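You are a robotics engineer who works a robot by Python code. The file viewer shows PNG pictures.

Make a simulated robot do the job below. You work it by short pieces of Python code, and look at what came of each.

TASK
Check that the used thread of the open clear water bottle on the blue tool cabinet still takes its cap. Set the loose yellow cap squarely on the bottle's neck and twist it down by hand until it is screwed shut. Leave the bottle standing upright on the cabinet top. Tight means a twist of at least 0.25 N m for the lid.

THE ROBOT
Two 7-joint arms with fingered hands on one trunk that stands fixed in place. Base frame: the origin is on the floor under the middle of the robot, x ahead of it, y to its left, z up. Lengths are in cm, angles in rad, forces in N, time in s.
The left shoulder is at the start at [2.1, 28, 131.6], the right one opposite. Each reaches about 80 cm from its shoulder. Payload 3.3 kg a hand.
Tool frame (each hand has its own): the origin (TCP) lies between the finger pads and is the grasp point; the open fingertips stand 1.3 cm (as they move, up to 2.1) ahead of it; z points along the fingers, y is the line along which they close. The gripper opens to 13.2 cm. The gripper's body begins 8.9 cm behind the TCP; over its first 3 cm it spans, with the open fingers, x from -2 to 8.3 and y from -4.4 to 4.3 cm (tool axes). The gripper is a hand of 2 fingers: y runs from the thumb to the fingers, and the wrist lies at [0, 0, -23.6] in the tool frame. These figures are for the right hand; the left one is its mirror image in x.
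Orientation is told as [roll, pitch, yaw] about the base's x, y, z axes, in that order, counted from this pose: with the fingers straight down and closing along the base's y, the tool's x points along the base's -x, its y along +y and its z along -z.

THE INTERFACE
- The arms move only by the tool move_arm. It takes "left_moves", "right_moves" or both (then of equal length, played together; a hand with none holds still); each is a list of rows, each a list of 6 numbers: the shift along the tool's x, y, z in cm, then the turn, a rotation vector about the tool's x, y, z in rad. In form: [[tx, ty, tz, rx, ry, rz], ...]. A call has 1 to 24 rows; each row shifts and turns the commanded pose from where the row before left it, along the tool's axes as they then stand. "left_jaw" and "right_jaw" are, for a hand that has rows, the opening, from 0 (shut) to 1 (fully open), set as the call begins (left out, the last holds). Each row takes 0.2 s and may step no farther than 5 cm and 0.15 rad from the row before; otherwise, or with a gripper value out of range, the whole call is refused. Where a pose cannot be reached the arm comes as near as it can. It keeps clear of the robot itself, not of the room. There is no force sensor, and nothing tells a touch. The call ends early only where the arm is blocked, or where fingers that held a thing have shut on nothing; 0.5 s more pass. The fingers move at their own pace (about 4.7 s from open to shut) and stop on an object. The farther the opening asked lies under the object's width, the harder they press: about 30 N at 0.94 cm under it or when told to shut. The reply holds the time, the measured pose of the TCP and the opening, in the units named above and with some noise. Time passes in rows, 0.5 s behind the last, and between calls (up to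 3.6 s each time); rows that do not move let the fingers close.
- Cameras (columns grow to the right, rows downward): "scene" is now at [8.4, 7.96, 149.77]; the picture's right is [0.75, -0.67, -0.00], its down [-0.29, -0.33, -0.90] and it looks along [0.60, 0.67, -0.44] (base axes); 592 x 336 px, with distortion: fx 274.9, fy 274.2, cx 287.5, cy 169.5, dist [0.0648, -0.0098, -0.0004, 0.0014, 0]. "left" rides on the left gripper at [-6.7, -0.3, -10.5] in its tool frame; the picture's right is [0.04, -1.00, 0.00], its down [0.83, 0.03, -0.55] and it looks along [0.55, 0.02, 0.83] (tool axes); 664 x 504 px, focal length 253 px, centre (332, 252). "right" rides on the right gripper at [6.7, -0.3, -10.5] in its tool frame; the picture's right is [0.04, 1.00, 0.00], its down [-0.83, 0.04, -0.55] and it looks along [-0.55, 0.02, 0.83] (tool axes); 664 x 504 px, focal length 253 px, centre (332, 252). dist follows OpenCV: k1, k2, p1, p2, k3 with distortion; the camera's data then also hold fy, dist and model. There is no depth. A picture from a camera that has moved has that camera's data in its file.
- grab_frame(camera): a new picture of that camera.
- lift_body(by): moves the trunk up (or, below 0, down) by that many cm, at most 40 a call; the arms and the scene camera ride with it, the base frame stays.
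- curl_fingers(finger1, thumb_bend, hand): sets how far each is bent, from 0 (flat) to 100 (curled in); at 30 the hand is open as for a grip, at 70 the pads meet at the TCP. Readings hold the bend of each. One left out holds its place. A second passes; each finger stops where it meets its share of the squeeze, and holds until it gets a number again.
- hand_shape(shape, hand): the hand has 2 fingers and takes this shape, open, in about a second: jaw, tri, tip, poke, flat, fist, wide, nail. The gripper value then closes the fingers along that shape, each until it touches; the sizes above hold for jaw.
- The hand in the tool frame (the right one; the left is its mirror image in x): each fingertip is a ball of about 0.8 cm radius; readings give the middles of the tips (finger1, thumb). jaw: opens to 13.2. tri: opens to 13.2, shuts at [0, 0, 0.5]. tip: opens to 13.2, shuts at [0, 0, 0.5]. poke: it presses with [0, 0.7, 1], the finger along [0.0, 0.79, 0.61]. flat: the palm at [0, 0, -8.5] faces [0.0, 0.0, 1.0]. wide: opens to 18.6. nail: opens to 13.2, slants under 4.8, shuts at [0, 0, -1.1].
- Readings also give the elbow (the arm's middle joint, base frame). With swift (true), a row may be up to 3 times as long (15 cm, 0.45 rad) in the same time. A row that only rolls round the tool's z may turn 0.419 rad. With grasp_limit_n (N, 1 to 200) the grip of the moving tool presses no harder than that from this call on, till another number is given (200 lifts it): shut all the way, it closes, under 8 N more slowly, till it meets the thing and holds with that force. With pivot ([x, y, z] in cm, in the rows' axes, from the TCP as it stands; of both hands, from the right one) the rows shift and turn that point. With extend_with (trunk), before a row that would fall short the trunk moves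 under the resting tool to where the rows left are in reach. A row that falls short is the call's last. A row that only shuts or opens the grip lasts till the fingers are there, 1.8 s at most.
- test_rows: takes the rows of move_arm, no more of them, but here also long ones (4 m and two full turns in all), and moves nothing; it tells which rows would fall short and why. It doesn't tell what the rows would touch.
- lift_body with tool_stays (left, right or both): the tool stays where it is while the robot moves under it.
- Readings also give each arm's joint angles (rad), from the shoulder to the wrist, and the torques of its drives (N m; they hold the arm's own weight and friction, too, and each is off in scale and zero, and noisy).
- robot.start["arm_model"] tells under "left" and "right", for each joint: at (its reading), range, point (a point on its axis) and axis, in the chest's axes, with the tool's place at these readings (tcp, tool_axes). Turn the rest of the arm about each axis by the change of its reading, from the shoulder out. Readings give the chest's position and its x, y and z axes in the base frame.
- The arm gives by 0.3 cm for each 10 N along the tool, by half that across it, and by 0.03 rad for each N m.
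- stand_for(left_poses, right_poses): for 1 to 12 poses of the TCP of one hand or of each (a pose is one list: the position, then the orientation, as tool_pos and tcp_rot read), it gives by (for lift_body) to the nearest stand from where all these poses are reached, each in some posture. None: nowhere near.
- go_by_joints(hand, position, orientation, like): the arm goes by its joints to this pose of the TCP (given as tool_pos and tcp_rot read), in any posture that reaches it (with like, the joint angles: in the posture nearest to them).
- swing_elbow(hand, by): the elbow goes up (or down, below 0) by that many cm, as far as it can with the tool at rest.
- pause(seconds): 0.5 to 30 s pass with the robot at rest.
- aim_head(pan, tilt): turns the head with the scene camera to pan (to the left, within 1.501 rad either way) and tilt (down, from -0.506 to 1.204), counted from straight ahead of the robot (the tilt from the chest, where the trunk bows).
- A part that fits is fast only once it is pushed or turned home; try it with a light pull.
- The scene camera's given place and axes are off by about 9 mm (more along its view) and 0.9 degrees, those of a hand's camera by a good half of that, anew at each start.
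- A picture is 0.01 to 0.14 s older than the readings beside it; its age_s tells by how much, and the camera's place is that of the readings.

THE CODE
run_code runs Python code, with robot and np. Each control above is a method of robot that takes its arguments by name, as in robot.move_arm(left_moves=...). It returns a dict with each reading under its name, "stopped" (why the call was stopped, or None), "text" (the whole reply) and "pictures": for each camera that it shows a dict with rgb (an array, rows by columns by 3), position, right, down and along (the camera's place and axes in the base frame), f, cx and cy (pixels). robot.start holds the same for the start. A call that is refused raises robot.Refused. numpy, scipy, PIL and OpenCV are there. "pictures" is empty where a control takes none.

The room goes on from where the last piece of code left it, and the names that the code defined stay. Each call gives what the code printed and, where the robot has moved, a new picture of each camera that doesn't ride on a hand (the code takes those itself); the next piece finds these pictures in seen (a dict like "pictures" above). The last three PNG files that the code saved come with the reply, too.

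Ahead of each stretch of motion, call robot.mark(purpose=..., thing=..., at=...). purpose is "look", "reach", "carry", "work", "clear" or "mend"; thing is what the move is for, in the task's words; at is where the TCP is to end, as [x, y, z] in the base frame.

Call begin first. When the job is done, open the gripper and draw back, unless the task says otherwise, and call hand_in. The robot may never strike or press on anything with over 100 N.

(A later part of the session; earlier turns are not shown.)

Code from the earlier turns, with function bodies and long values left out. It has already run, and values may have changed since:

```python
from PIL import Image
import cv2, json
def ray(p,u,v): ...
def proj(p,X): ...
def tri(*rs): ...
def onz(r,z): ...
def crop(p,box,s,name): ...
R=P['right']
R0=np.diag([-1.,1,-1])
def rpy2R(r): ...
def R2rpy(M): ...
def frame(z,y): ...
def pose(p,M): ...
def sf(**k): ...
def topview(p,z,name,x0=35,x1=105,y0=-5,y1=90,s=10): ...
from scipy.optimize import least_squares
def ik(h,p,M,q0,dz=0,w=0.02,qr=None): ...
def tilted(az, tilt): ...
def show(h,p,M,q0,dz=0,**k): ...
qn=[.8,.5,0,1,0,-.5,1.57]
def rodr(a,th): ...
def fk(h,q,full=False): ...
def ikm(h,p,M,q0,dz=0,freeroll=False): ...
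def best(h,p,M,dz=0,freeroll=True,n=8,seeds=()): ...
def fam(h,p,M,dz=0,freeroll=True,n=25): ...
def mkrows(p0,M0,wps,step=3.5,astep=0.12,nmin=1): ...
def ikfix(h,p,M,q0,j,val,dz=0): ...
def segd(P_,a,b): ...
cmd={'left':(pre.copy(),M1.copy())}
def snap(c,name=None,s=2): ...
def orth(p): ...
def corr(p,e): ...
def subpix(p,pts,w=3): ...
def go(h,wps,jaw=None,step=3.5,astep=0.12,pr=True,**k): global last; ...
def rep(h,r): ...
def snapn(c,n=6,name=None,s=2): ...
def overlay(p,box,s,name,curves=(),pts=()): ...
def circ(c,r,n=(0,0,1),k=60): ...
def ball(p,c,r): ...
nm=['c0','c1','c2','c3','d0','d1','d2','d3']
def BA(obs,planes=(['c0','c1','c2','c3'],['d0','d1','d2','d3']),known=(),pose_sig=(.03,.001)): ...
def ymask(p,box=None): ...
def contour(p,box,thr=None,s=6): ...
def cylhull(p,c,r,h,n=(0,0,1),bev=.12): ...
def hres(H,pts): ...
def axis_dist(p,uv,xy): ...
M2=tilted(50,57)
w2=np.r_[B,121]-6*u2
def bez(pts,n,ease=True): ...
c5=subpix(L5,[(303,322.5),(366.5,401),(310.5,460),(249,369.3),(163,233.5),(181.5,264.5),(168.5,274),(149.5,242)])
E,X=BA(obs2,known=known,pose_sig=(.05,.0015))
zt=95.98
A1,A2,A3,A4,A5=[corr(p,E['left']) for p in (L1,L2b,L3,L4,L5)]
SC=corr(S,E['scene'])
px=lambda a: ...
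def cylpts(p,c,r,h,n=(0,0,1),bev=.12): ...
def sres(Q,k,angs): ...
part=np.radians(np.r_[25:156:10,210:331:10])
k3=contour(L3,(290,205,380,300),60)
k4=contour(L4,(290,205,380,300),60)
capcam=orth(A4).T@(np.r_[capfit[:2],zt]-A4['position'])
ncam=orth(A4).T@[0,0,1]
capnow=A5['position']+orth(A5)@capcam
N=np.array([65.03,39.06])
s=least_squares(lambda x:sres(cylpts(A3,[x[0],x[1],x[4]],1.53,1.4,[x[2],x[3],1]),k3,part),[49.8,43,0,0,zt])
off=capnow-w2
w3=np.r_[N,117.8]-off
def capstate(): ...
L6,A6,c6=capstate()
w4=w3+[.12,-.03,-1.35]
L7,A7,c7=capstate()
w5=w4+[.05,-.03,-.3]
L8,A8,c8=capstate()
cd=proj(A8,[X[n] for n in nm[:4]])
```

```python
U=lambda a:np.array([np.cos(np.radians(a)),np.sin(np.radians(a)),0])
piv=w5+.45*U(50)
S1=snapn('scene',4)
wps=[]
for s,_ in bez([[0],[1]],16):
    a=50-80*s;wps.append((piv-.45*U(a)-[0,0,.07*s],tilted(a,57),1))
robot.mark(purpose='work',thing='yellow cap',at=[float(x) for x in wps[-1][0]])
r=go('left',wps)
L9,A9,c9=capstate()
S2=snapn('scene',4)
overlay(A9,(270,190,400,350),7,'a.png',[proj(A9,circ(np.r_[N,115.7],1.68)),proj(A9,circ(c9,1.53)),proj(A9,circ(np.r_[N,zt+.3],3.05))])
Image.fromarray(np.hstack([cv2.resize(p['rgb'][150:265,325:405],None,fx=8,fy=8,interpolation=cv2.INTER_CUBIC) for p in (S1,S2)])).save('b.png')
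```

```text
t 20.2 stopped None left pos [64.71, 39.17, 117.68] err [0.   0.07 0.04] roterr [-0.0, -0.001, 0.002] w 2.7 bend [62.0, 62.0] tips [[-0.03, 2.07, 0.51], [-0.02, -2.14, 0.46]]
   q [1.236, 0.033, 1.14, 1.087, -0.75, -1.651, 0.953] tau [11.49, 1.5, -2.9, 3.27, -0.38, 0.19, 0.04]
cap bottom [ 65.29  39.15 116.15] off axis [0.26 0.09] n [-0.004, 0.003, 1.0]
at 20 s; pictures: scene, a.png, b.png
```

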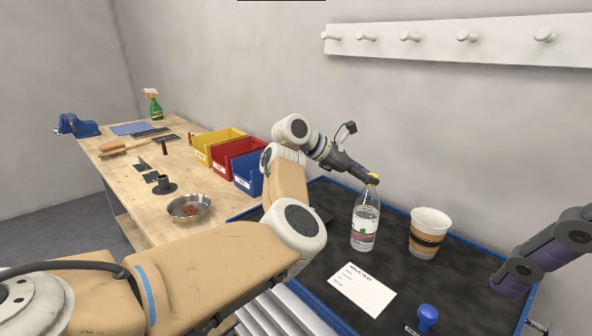

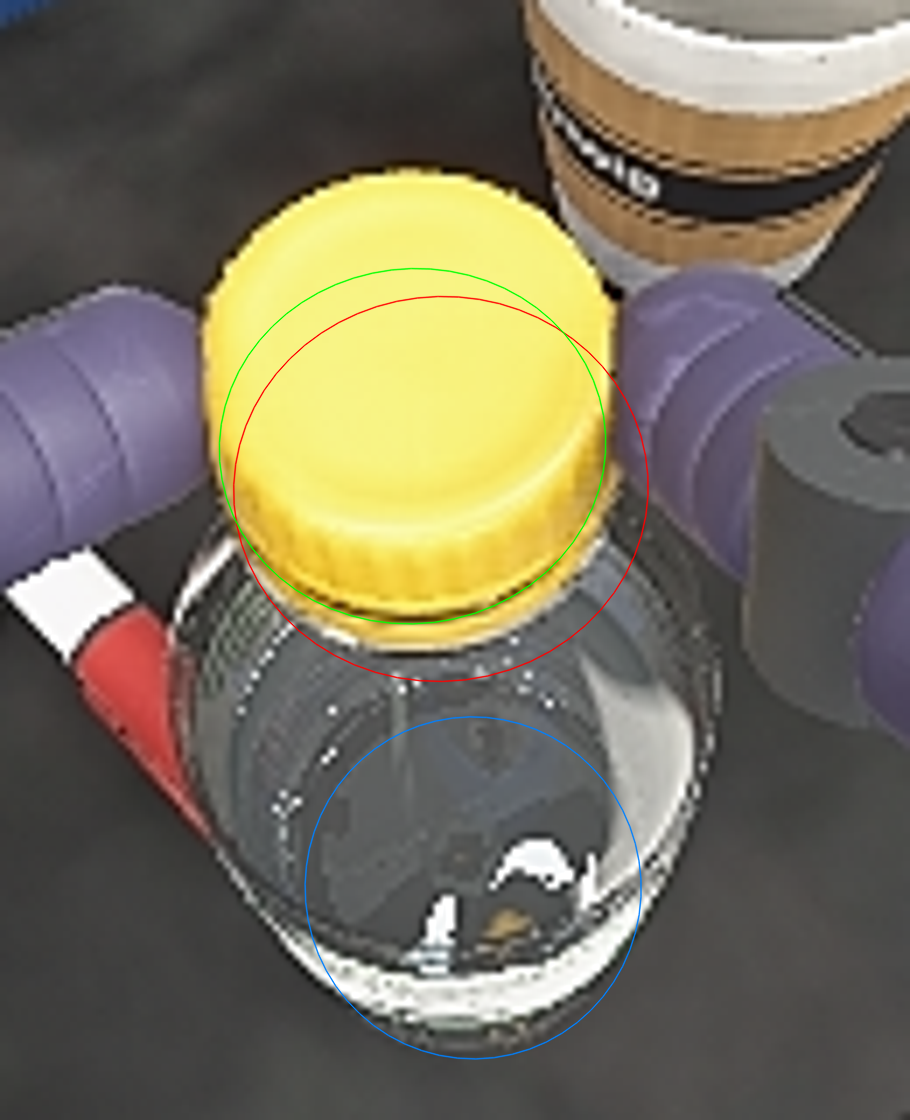

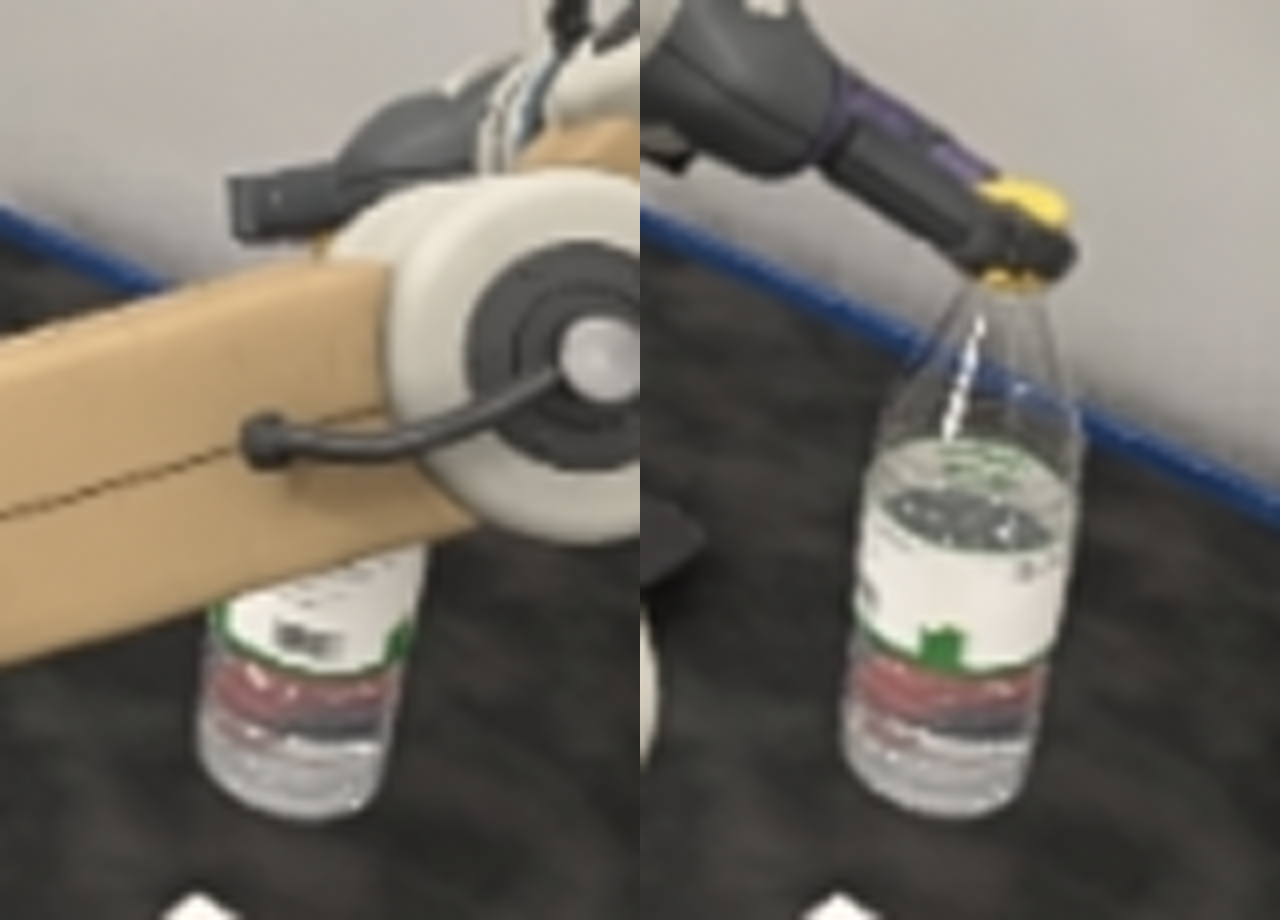

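```python
p0,M0=cmd['left']
Mg=tilted(-15,78);Bc=np.array([65.1,39.08,105.0]);gb=Bc-.55*Mg[:,2]
pg=gb-2.0*U(-15)+[0,0,1.0]
wps=[(p0+[0,0,.1],M0,1),(p0+[0,0,.1],M0,4)]
for s,p in bez([p0+[0,0,.1],p0-4*U(-30)+[0,0,0],pg-3*U(-15)+[0,0,3],pg],12):
    wps.append((p,tilted(-30+15*s,57+21*min(1,1.5*s)),1))
print(robot.test_rows(left_moves=mkrows(p0,M0,wps+[(gb,Mg,2)]))['text'])
robot.mark(purpose='reach',thing='water bottle',at=[float(x) for x in gb])
r=go('left',wps,jaw=9.5/13.2)
L10=snapn('left',4,'a.png');S3=snapn('scene',4);crop(S3,(300,150,430,270),8,'b.png')
```

```text
every row is in reach
left fingertips at the last pose, as now bent (base frame): [[65.6, 41.2, 105.0], [64.4, 37.1, 105.0]]
t 25.3 stopped None left pos [62.59, 39.71, 106.07] err [-0.06 -0.03 -0.04] roterr [-0.005, -0.0, -0.006] w 9.19 bend [42.0, 42.0] tips [[0.06, 5.48, 0.56], [0.05, -5.63, 0.53]]
   q [1.115, -0.19, 1.854, 1.274, -0.944, -1.314, 0.52] tau [10.41, 0.68, -4.18, 1.26, -0.99, 0.36, 0.0]
at 25 s; pictures: scene, a.png, b.png
```

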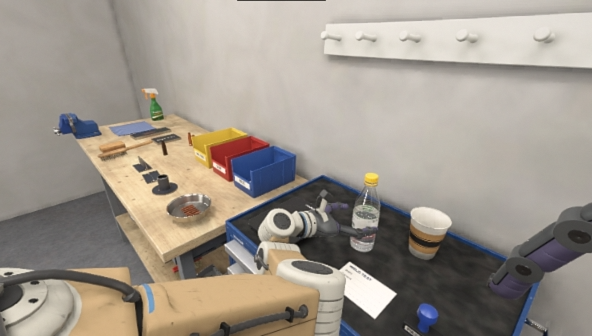

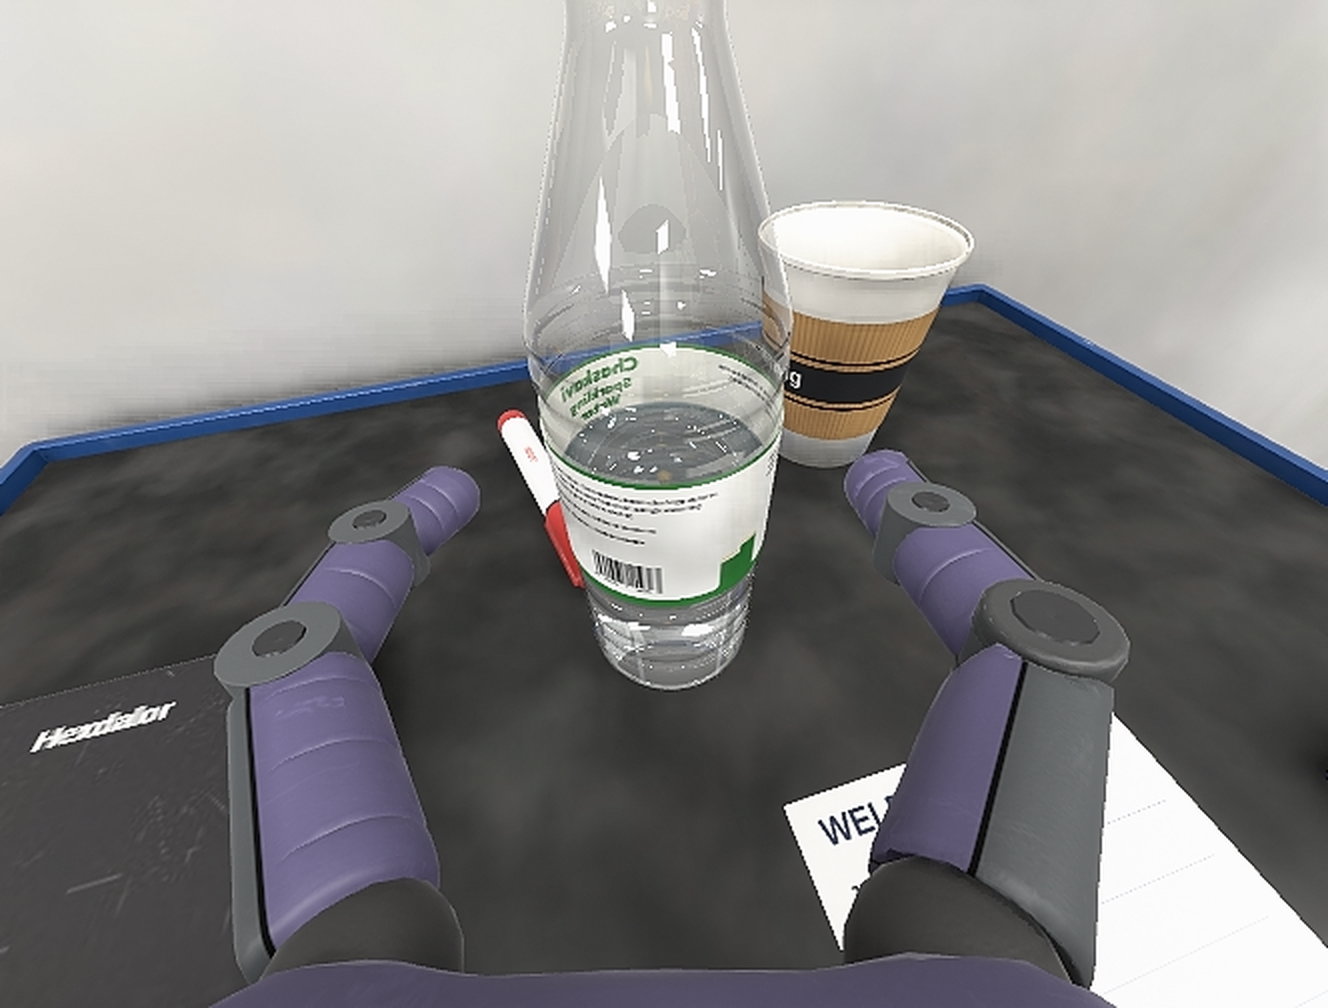

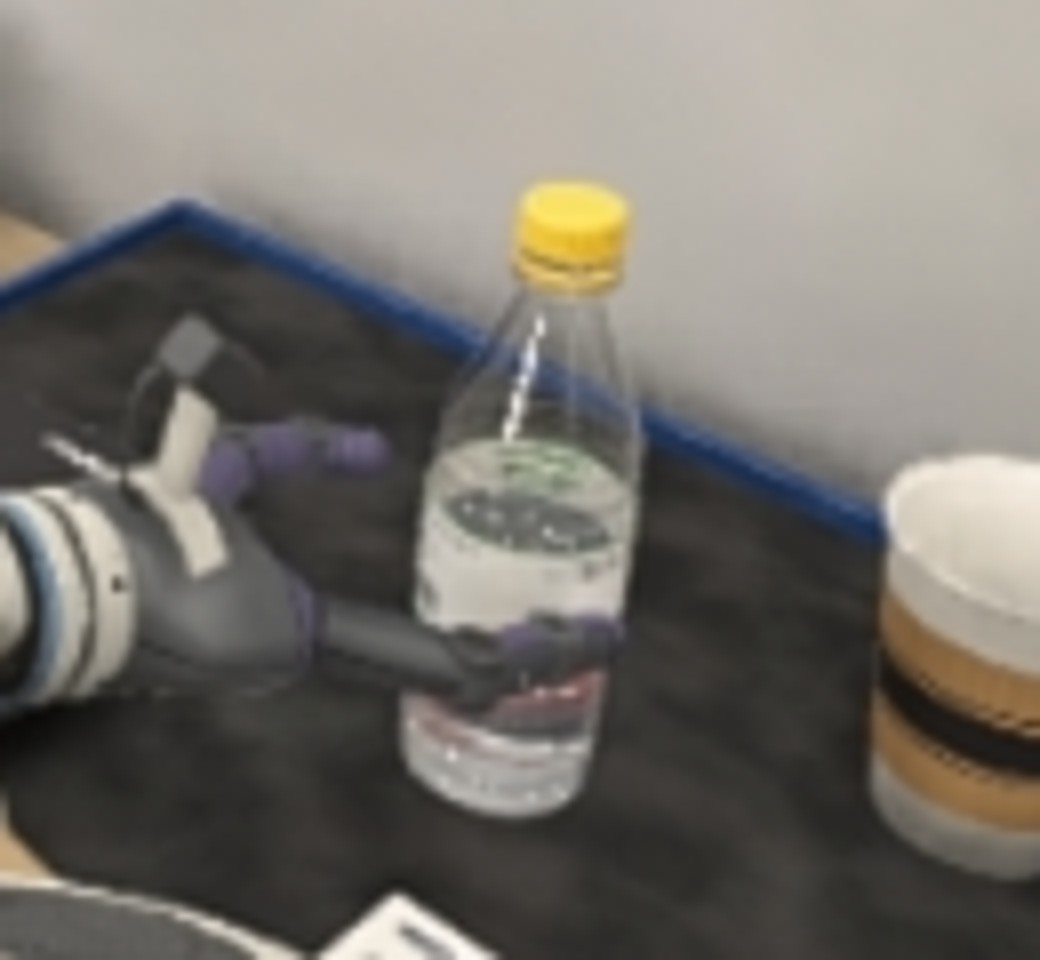

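```python
A10=corr(L10,E['left'])
overlay(A10,(240,120,420,360),4,'a.png',[proj(A10,circ(np.r_[Bc[:2],z],rr)) for z,rr in ((107.2,3.2),(101.7,3.2),(zt+.3,3.05))])
print(r['left_elbow'])
Mh=tilted(-42,78)
for H in ([42,-10,104],[44,-10,106],[42,-8,102]):
    wp=[(gb,Mg,2),(gb+[0,0,5],Mg,2),([48,32,111],tilted(-20,78),5),([38,14,109],tilted(-30,78),6),(H,Mh,7)]
    print(robot.test_rows(left_moves=mkrows(*cmd['left'],wp))['text'])
q=qn
for p,M,_ in wp: q=ikm('left',p,M,q)[0];print(p,ikm('left',p,M,q))
print('stamp',tri(ray(SC,427.5,313),ray(corr(R,E['right']),399.5,260)),'cup',tri(ray(SC,431,218),ray(corr(R,E['right']),425,346),ray(A10,433,118),ray(A5,483,274)))
print('front right corner',onz(ray(corr(R,E['right']),345,202.5),97.4))
```

```text
[27.57, 25.47, 118.12]
every row is in reach
left fingertips at the last pose, as now bent (base frame): [[46.0, -6.2, 103.8], [38.6, -14.4, 103.8]]
left hand would fall short: row 18 (row 18: the arm would meet the robot's body; short by 2.2 cm and 0.017 rad; another posture of the arm reaches the last pose; with extend_with the robot looks for a place from which the rows are in reach)
left fingertips at the last pose, as now bent (base frame): [[48.0, -6.2, 105.8], [40.6, -14.4, 105.8]]
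every row is in reach
left fingertips at the last pose, as now bent (base frame): [[46.0, -4.2, 101.8], [38.6, -12.4, 101.8]]
[ 64.58  39.22 105.11] (array([ 0.48,  0.56, -0.08,  1.2 , -0.51, -0.08,  2.11]), np.float64(0.00019359609208466133), np.float64(0.8904578242159773), array([ 15.98,  43.26, 111.06]))
[ 64.58  39.22 110.11] (array([ 0.51,  0.58, -0.  ,  1.33, -0.61, -0.21,  2.18]), np.float64(0.0004072957831850029), np.float64(0.8230603543414965), array([ 16.43,  43.77, 111.77]))
[48, 32, 111] (array([-0.1 ,  0.56,  0.3 ,  2.15, -0.71, -0.38,  2.43]), np.float64(0.005497378723282994), np.float64(0.36172320720071616), array([  2.35,  44.11, 107.37]))
[38, 14, 109] (array([-0.16,  0.69, -0.61,  2.46,  0.19, -0.62,  1.95]), np.float64(0.02488511863002146), np.float64(0.04901262726040123), array([  0.51,  45.24, 108.21]))
[42, -8, 102] (array([ 0.48,  0.25, -1.38,  1.78,  0.47, -0.54,  2.01]), np.float64(0.0005758914863861572), np.float64(0.6486271909445136), array([ 15.88,  32.35, 106.32]))
stamp (array([ 51.97,  17.08, 102.45]), [0.17, 0.17]) cup (array([ 74.69,  26.83, 107.01]), [0.09, 0.18, 0.08, 0.09])
front right corner [41.86  5.15 97.4 ]
at 25 s; pictures: scene, a.png
```

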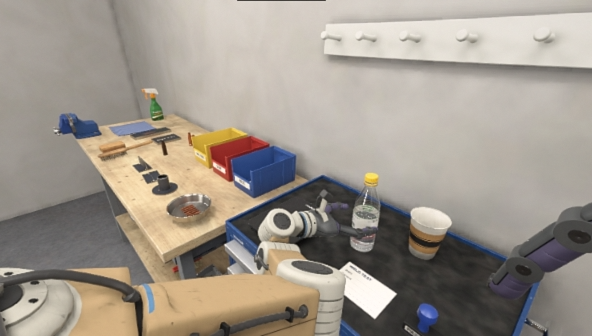

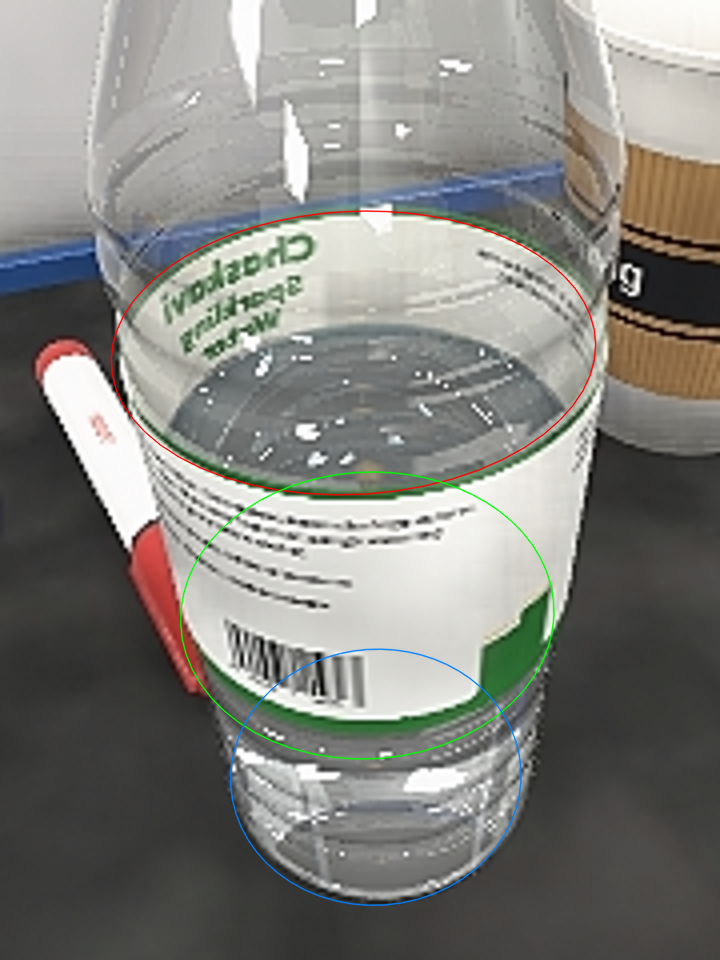

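```python
r=robot.swing_elbow(hand='left',by=-10);rep('left',r);print(r['left_elbow'])
Bc=np.array([65.1,38.98,105.0]);gb=Bc-.5*Mg[:,2]
r=go('left',[(gb,Mg,3)],jaw=8/13.2)
r=go('left',[(gb,Mg,7)],jaw=0,grasp_limit_n=22)
L11=snapn('left',4,'a.png');S4=snapn('scene',4);crop(S4,(300,150,430,270),8,'b.png')
```

```text
t 27.1 stopped None left pos [62.58, 39.67, 106.09] err [-0.07 -0.07 -0.02] roterr [0.004, 0.005, 0.002] w 9.19 bend [42.0, 42.0] tips [[0.06, 5.48, 0.56], [0.05, -5.63, 0.53]]
   q [0.508, 0.188, 0.646, 1.281, -0.956, -0.469, 1.655] tau [9.18, 4.92, -0.03, 6.39, 0.04, 0.69, 0.0]
[17.8, 34.98, 108.06]
t 28.2 stopped None left pos [64.43, 39.17, 105.01] err [-0.2   0.06 -0.09] roterr [0.004, 0.002, 0.002] w 7.63 bend [49.0, 45.0] tips [[-0.04, 4.32, 0.48], [-0.02, -4.69, 0.51]]
   q [0.553, 0.19, 0.609, 1.155, -0.887, -0.426, 1.566] tau [9.63, 5.39, -0.36, 6.69, 0.08, 0.68, 0.0]
t 30.7 stopped None left pos [64.44, 39.17, 105.01] err [-0.19  0.06 -0.09] roterr [0.003, 0.002, 0.004] w 5.38 bend [55.0, 53.0] tips [[0.03, 3.45, 0.45], [-0.05, -3.6, 0.41]]
   q [0.553, 0.188, 0.609, 1.157, -0.885, -0.426, 1.567] tau [9.37, 5.16, -0.2, 7.0, -0.14, 0.67, 0.02]
at 31 s; pictures: scene, a.png, b.png
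```

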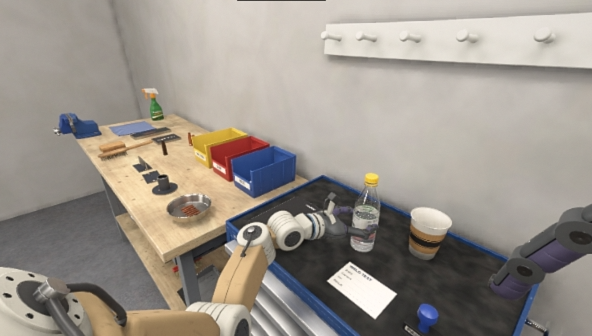

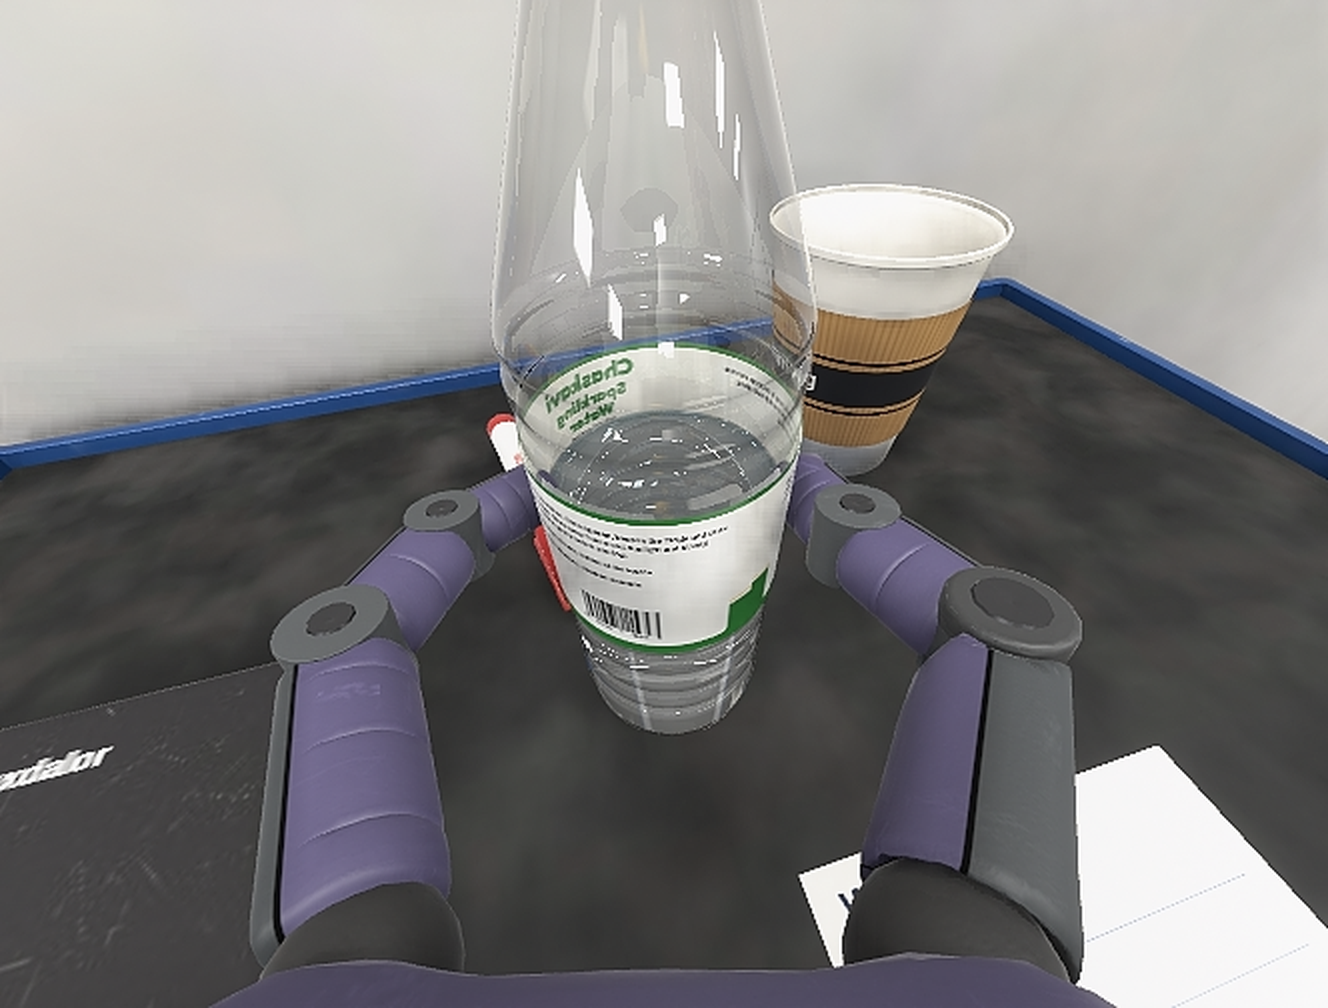

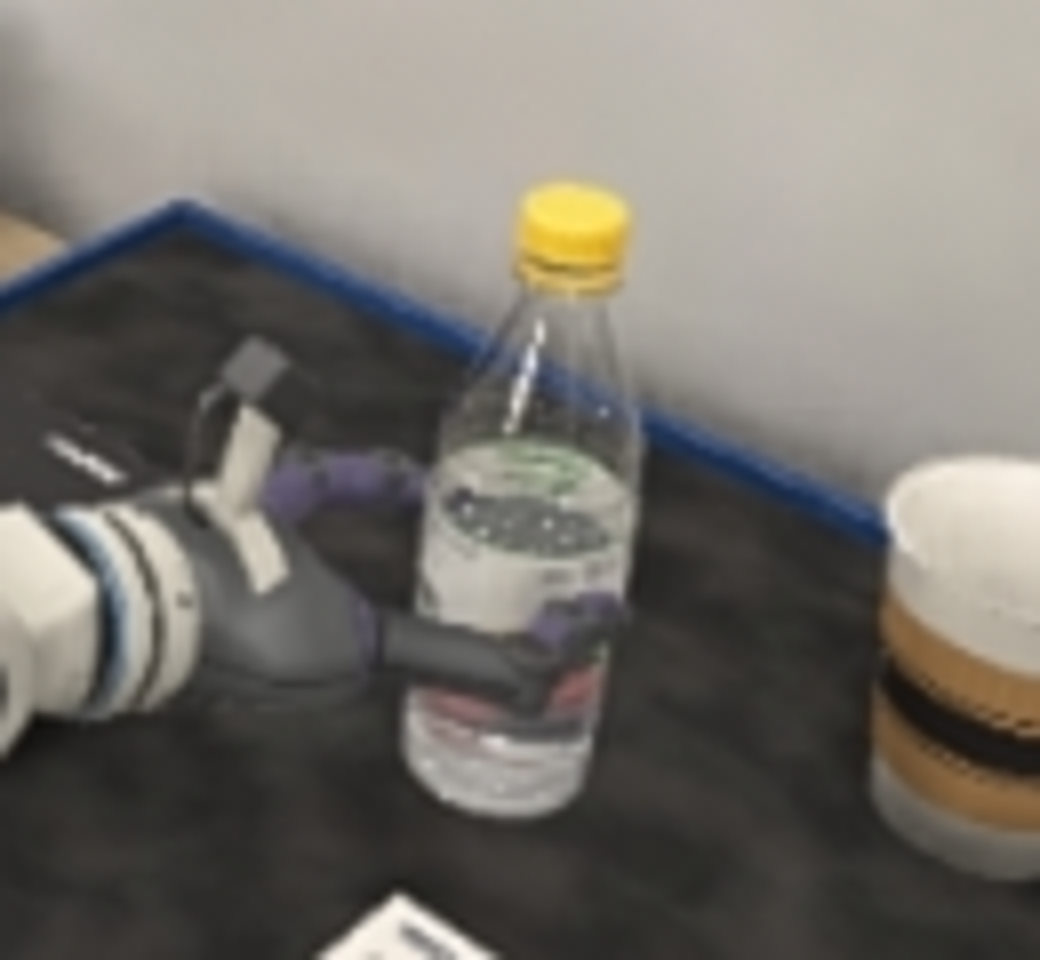

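```python
A11=corr(L11,E['left'])
overlay(A11,(220,120,440,380),4,'a.png',[proj(A11,circ(np.r_[Bc[:2],z],rr)) for z,rr in ((107.2,3.25),(102.4,3.25),(zt+.3,3.05))])
Mh=tilted(-42,78);H=np.array([42,-9,103.])
up=gb+[0,0,4]
car=[(p,tilted(-15-27*s,78),1) for s,p in bez([up,up+[-1,-2,14],[55,15,122],[44,-6,118],H],24)]
for p,_,_ in car[::2]: print(p,'base z %.1f'%(p[2]-9.1),'stamp dist %.1f'%np.linalg.norm(p[:2]-[52,17]))
print(robot.test_rows(left_moves=mkrows(*cmd['left'],car))['text'])
robot.mark(purpose='carry',thing='water bottle',at=[float(x) for x in H])
r=go('left',[(gb+[0,0,.6],Mg,2),(up,Mg,3)],jaw=0,grasp_limit_n=15)
L12=snapn('left',4,'b.png')
```

```text
[ 64.51  38.85 110.36] base z 101.3 stamp dist 25.2
[ 63.98  37.63 113.2 ] base z 104.1 stamp dist 23.9
[ 62.9   35.07 115.94] base z 106.8 stamp dist 21.1
[ 61.15  30.95 118.1 ] base z 109.0 stamp dist 16.7
[ 58.73  25.37 119.36] base z 110.3 stamp dist 10.7
[ 55.79  18.77 119.58] base z 110.5 stamp dist 4.2
[ 52.58  11.8  118.73] base z 109.6 stamp dist 5.2
[ 49.43   5.2  116.9 ] base z 107.8 stamp dist 12.1
[ 46.65  -0.4  114.26] base z 105.2 stamp dist 18.2
[ 44.49  -4.59 111.04] base z 101.9 stamp dist 22.9
[ 43.03  -7.27 107.59] base z 98.5 stamp dist 25.9
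[ 42.22  -8.66 104.37] base z 95.3 stamp dist 27.5
every row is in reach
left fingertips at the last pose, as now bent (base frame): [[44.7, -6.8, 102.8], [39.9, -11.9, 102.9]]
t 32.1 stopped None left pos [64.65, 39.22, 109.0] err [ 0.02  0.11 -0.1 ] roterr [0.004, 0.003, 0.004] w 5.42 bend [54.0, 53.0] tips [[0.03, 3.45, 0.45], [-0.05, -3.6, 0.41]]
   q [0.588, 0.19, 0.613, 1.271, -0.939, -0.532, 1.679] tau [11.21, 5.88, -0.16, 7.77, 0.28, 1.22, -0.01]
at 32 s; pictures: scene, a.png, b.png
```

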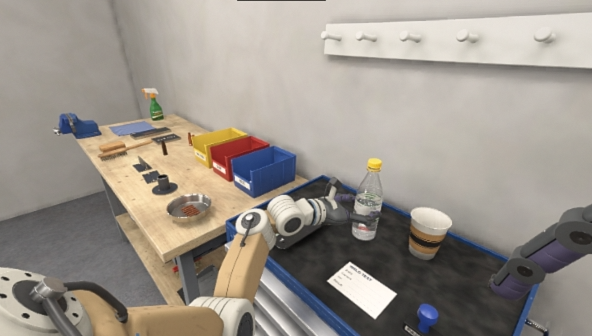

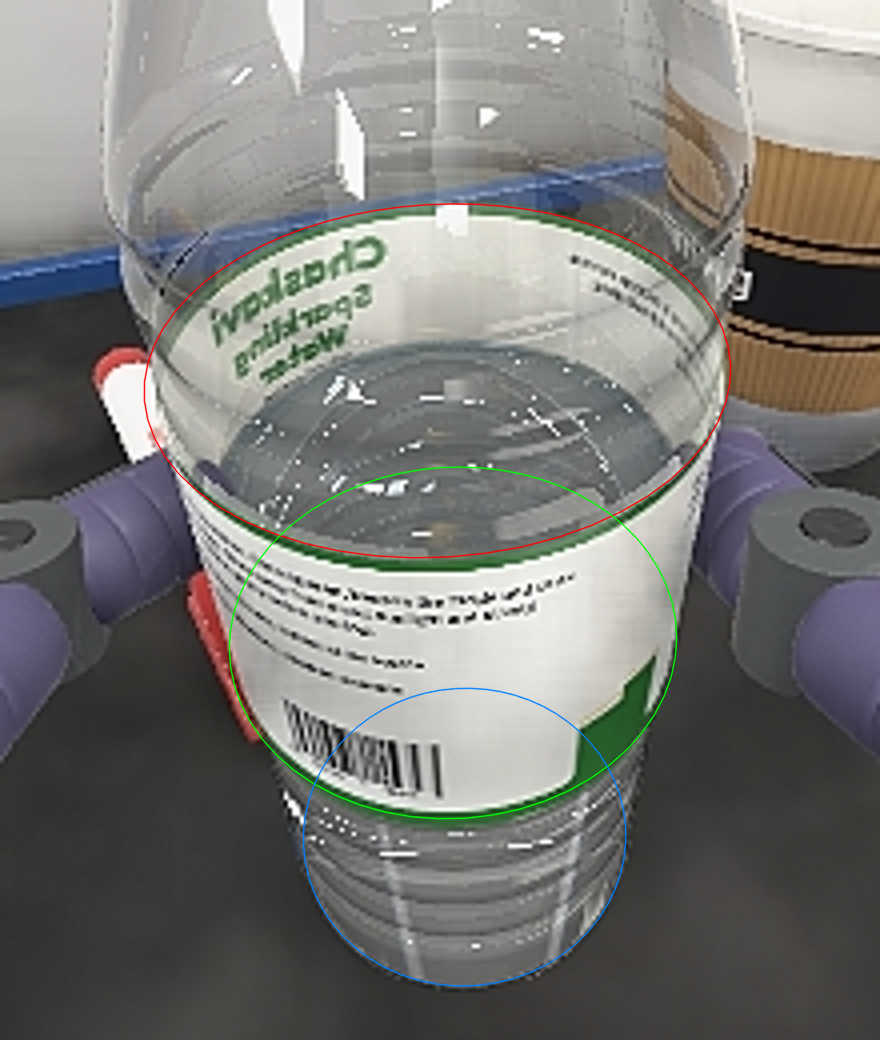

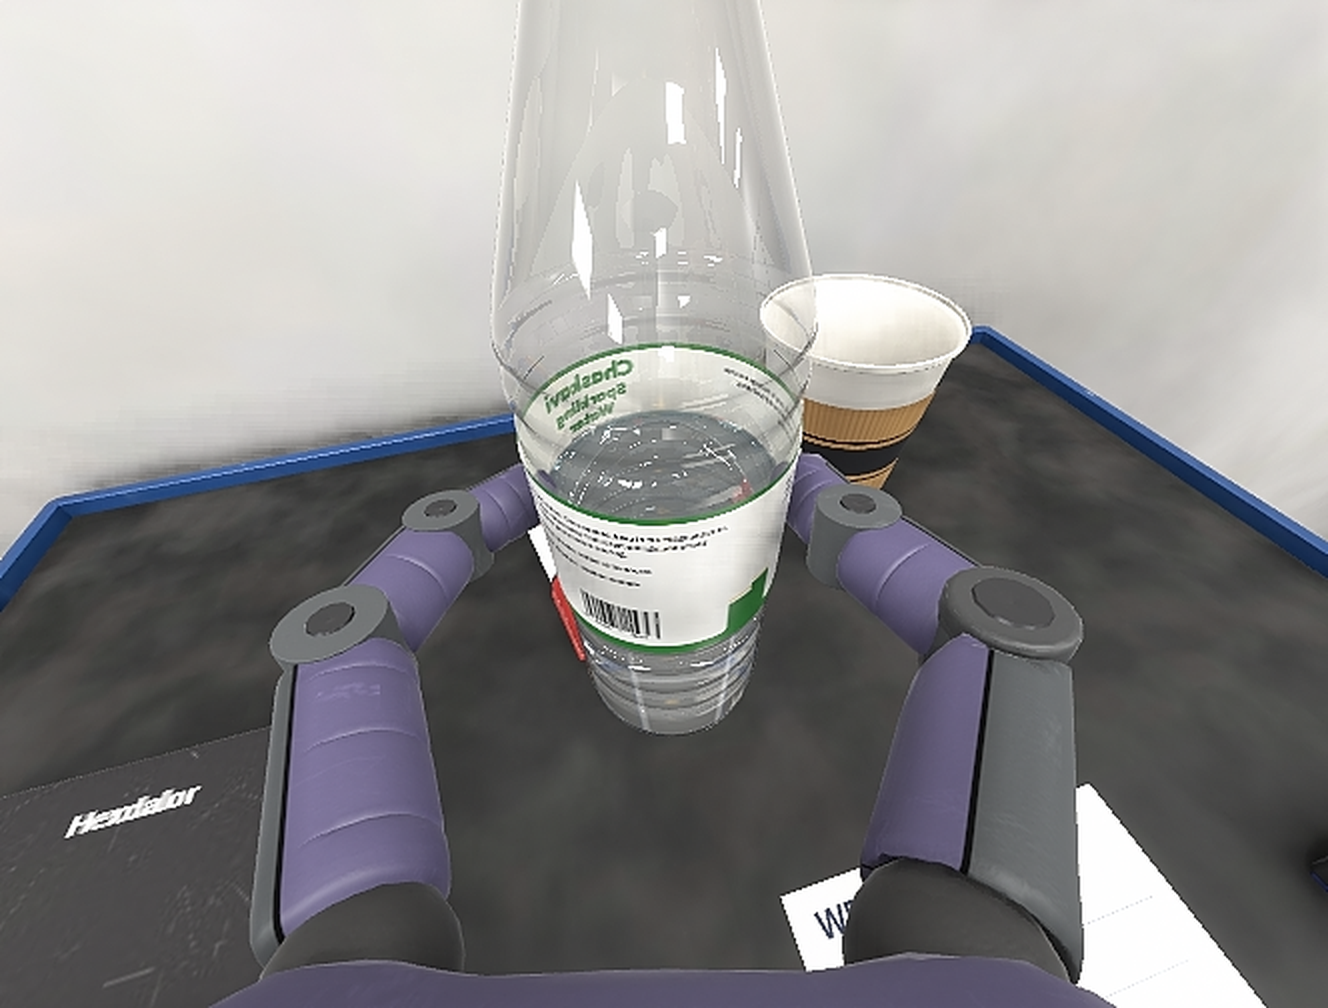

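```python
car=[(p,tilted(-15-27*s,78),1) for s,p in bez([up,up+[-1,-2,12],[55,15,120],[44,-6,116],H],24)]
r=go('left',car,jaw=0,grasp_limit_n=24)
print(r['left_elbow'])
r=robot.aim_head(pan=-0.1,tilt=0.85)
S5=snapn('scene',4,'a.png');R1=snapn('right',4,'b.png');L13=snapn('left',4,'c.png',1)
```

```text
t 37.9 stopped None left pos [42.12, -9.08, 103.15] err [ 0.12 -0.08  0.15] roterr [-0.002, 0.001, -0.005] w 5.37 bend [55.0, 53.0] tips [[0.03, 3.45, 0.45], [-0.05, -3.6, 0.41]]
   q [0.012, -0.087, -0.71, 1.815, -0.01, -0.515, 1.511] tau [5.29, -7.62, -0.28, 9.23, -0.28, 1.14, 0.06]
[4.58, 23.54, 102.86]
at 40 s; pictures: scene, a.png, b.png, c.png
```

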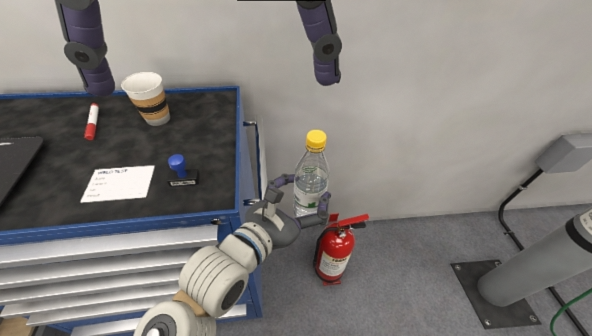

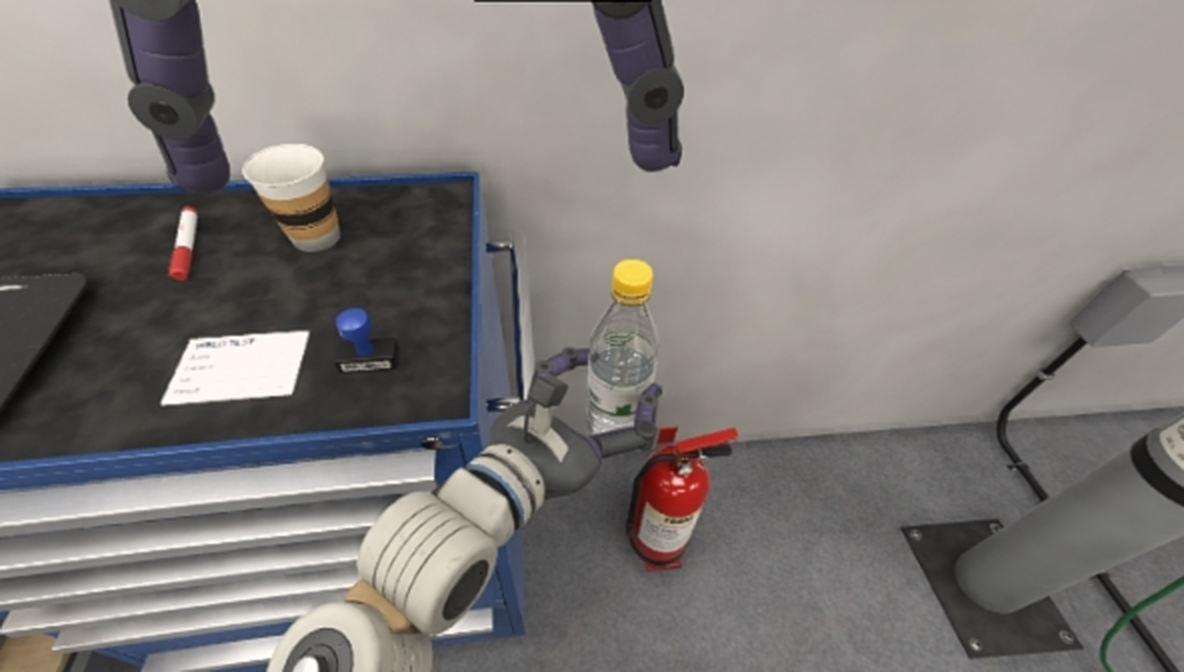

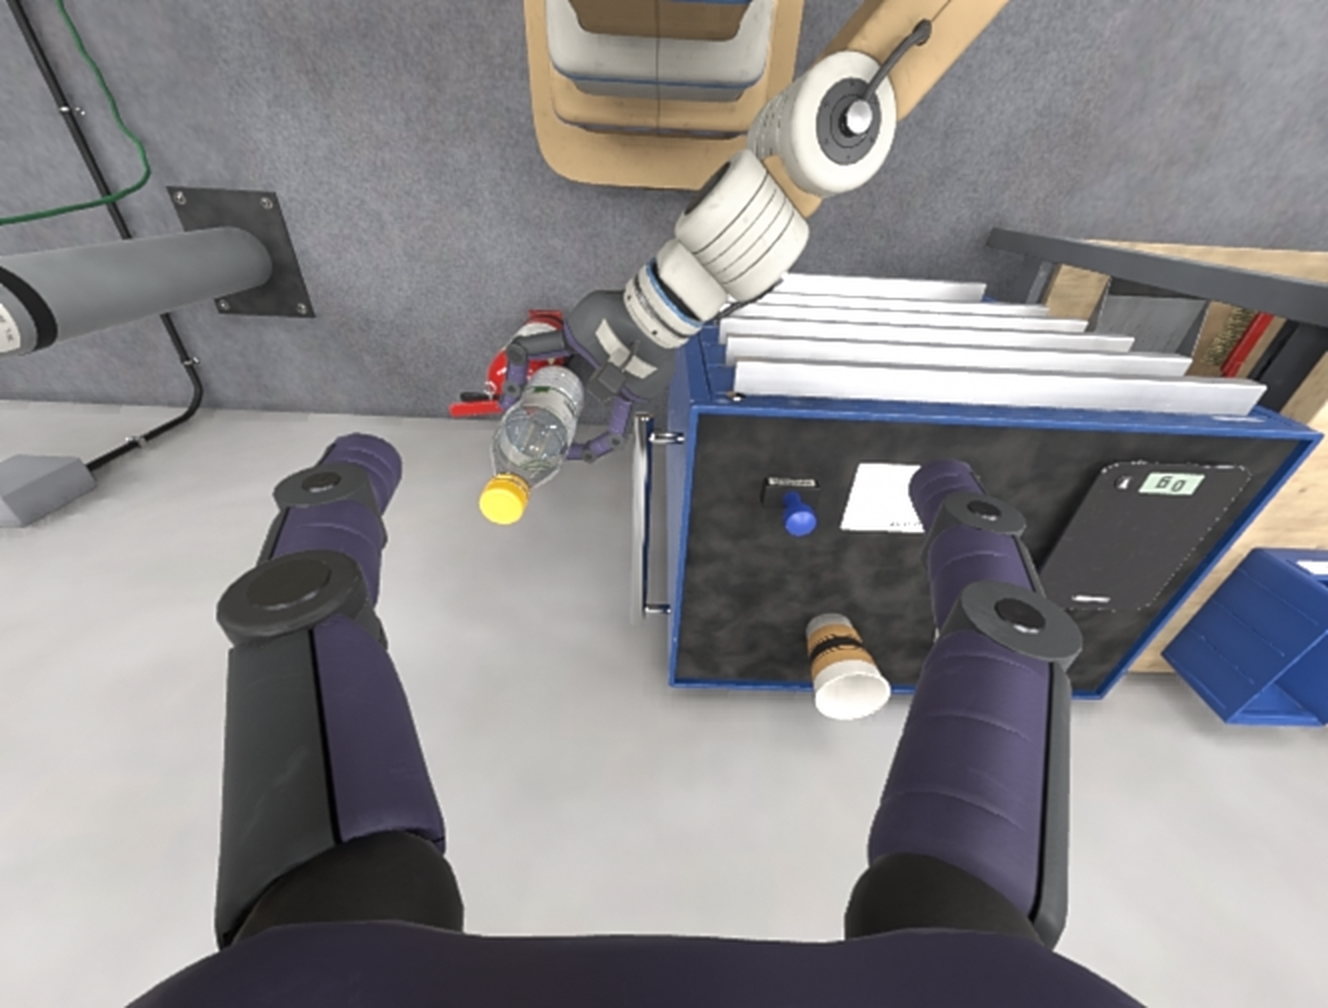

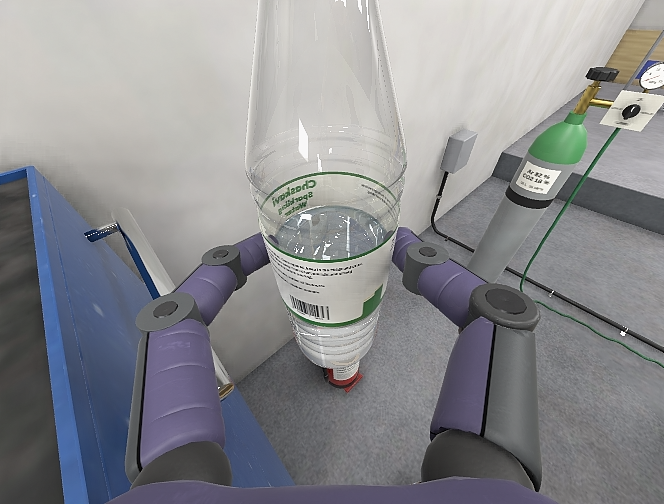

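```python
CH=np.array(r['chest position']);CA=np.array(r['chest axes'])
AR1=corr(R1,E['right']);AS5=corr(S5,E['scene'])
print(tri(ray(AR1,250.7,251.3),ray(AS5,316,136)))
C=np.array([42.63,-9.54,115.93]);print(proj(AR1,C),proj(AS5,C))
qs=np.array(r['right_joint angles']);pR=np.array(r['right_tool_pos'])
for z in (116,120,124,127):
    a=ikm('right',[C[0],C[1],z],R0,[2.35,-.01,-2.16,1.48,-1.05,.83,-2.7],0,True);q=a[0].copy();q[6]=-2.7
    print(z,q,a[1:],R2rpy(CA.T@fk('right',q)[1]))
    if z==124: qp=q.copy()
for s in np.linspace(0,1,11):
    T,Nn,pts,_=fk('right',qs+(qp-qs)*s,True);print(round(s,1),CH+T,Nn[:,2],'tips z',(CH+T+8*Nn[:,1])[2].round(1),(CH+T-8*Nn[:,1])[2].round(1),'elbow',CH+pts[3])
yaw0=R2rpy(CA.T@fk('right',qp)[1])[2]
print(robot.test_rows(right_moves=mkrows(pR,R0,[([C[0],C[1],124],rpy2R([0,0,yaw0]),20),([C[0],C[1],115.7],rpy2R([0,0,yaw0]),4)]))['text'])
```

```text
(array([ 41.86,  -9.07, 116.29]), [0.11, 0.11])
[[248.05 254.55]] [[317.29 134.51]]
116 [ 2.27 -0.07 -2.21  1.33 -1.07  0.83 -2.7 ] (np.float64(0.010951290820682212), np.float64(0.3338114199270322), array([ 25.49, -23.95, 148.72])) [-0.   0.  -2.2]
120 [ 2.36 -0.11 -2.26  1.26 -1.09  0.97 -2.7 ] (np.float64(0.016370214011687183), np.float64(0.2946091260263252), array([ 23.8 , -22.91, 150.56])) [ 0.    0.   -2.26]
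124 [ 2.44 -0.17 -2.34  1.16 -1.09  1.13 -2.7 ] (np.float64(0.03069272319059115), np.float64(0.22072566065129262), array([ 22.03, -21.33, 151.94])) [ 0.    0.   -2.32]
127 [ 2.51 -0.22 -2.45  1.09 -1.03  1.28 -2.7 ] (np.float64(0.05717411594286619), np.float64(0.11064801112435951), array([ 20.64, -19.98, 152.74])) [ 0.    0.   -2.34]
0.0 [ 28.11   1.3  135.76] [ 0.01  0.   -1.  ] tips z 135.8 135.8 elbow [ 18.87 -18.27 153.47]
0.1 [ 27.39   2.29 135.25] [-0.11  0.02 -0.99] tips z 135.2 135.3 elbow [ 19.18 -18.57 153.36]
0.2 [ 27.47   3.55 134.73] [-0.2   0.06 -0.98] tips z 134.5 135.0 elbow [ 19.49 -18.88 153.25]
0.3 [ 28.43   4.77 134.06] [-0.25  0.12 -0.96] tips z 133.5 134.6 elbow [ 19.8  -19.18 153.13]
0.4 [ 30.2    5.59 133.15] [-0.27  0.18 -0.95] tips z 132.3 134.0 elbow [ 20.1  -19.49 153.  ]
0.5 [ 32.59   5.7  131.93] [-0.25  0.23 -0.94] tips z 130.8 133.0 elbow [ 20.41 -19.79 152.87]
0.6 [ 35.34   4.83 130.42] [-0.2   0.26 -0.94] tips z 129.1 131.7 elbow [ 20.71 -20.1  152.73]
0.7 [ 38.09   2.84 128.72] [-0.14  0.25 -0.96] tips z 127.4 130.0 elbow [ 21.   -20.41 152.58]
0.8 [ 40.45  -0.32 126.99] [-0.07  0.21 -0.98] tips z 125.9 128.1 elbow [ 21.3  -20.72 152.43]
0.9 [ 42.07  -4.52 125.44] [-0.02  0.12 -0.99] tips z 124.8 126.1 elbow [ 21.58 -21.03 152.27]
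1.0 [ 42.66  -9.54 124.32] [ 0.01  0.   -1.  ] tips z 124.4 124.3 elbow [ 21.87 -21.34 152.1 ]
right hand would fall short: row 4, 6, 8, 9, 10, 11, 12, 13, 14, 15, 16, 17, 18, 19, 20, 21, 22, 23, 24 (row 4: joint 3, 5 at its end (1 is at the shoulder); short by 0.6 cm and 0.052 rad; another posture of the arm reaches the last pose; with extend_with the robot looks for a place from which the rows are in reach)
right fingertips at the last pose, as now bent (base frame): [[47.8, -14.6, 115.3], [37.1, -4.5, 115.3]]
at 40 s; pictures: scene
```

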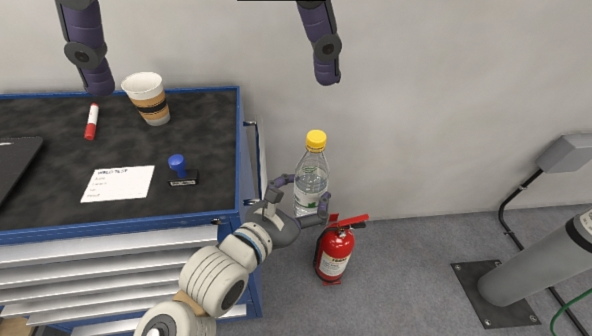

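```python
yaw0=-2.18;MR=rpy2R([0,0,yaw0]);pr_=np.array([42.5,-9.45,124.])
robot.mark(purpose='reach',thing='yellow cap',at=[42.5,-9.45,115.8])
qp[6]=-2.84
r=robot.go_by_joints(hand='right',position=pr_.tolist(),orientation=[0,0,yaw0],like=[float(x) for x in qp])
cmd['right']=(pr_.copy(),MR.copy());rep('right',r);rep('left',r)
R2=snapn('right',4,'a.png');rR2=r
```

```text
t 42.6 stopped None right pos [42.69, -9.42, 123.81] err [ 0.19  0.03 -0.19] roterr [-0.002, 0.001, 0.002] w 13.19 bend [30.0, 30.0] tips [[0.06, 7.4, 0.48], [-0.01, -7.35, 0.47]]
   q [2.445, -0.162, -2.334, 1.166, -1.101, 1.127, -2.85] tau [11.88, 4.21, 0.42, -4.54, 0.15, 0.11, 0.02]
t 42.6 stopped None left pos [42.12, -9.11, 103.13] err [ 0.12 -0.11  0.13] roterr [0.0, 0.002, -0.001] w 5.37 bend [55.0, 53.0] tips [[0.03, 3.45, 0.45], [-0.05, -3.6, 0.41]]
   q [0.012, -0.087, -0.712, 1.817, -0.01, -0.515, 1.51] tau [5.14, -8.15, -0.43, 9.42, -0.19, 1.19, 0.04]
at 43 s; pictures: scene, a.png
```

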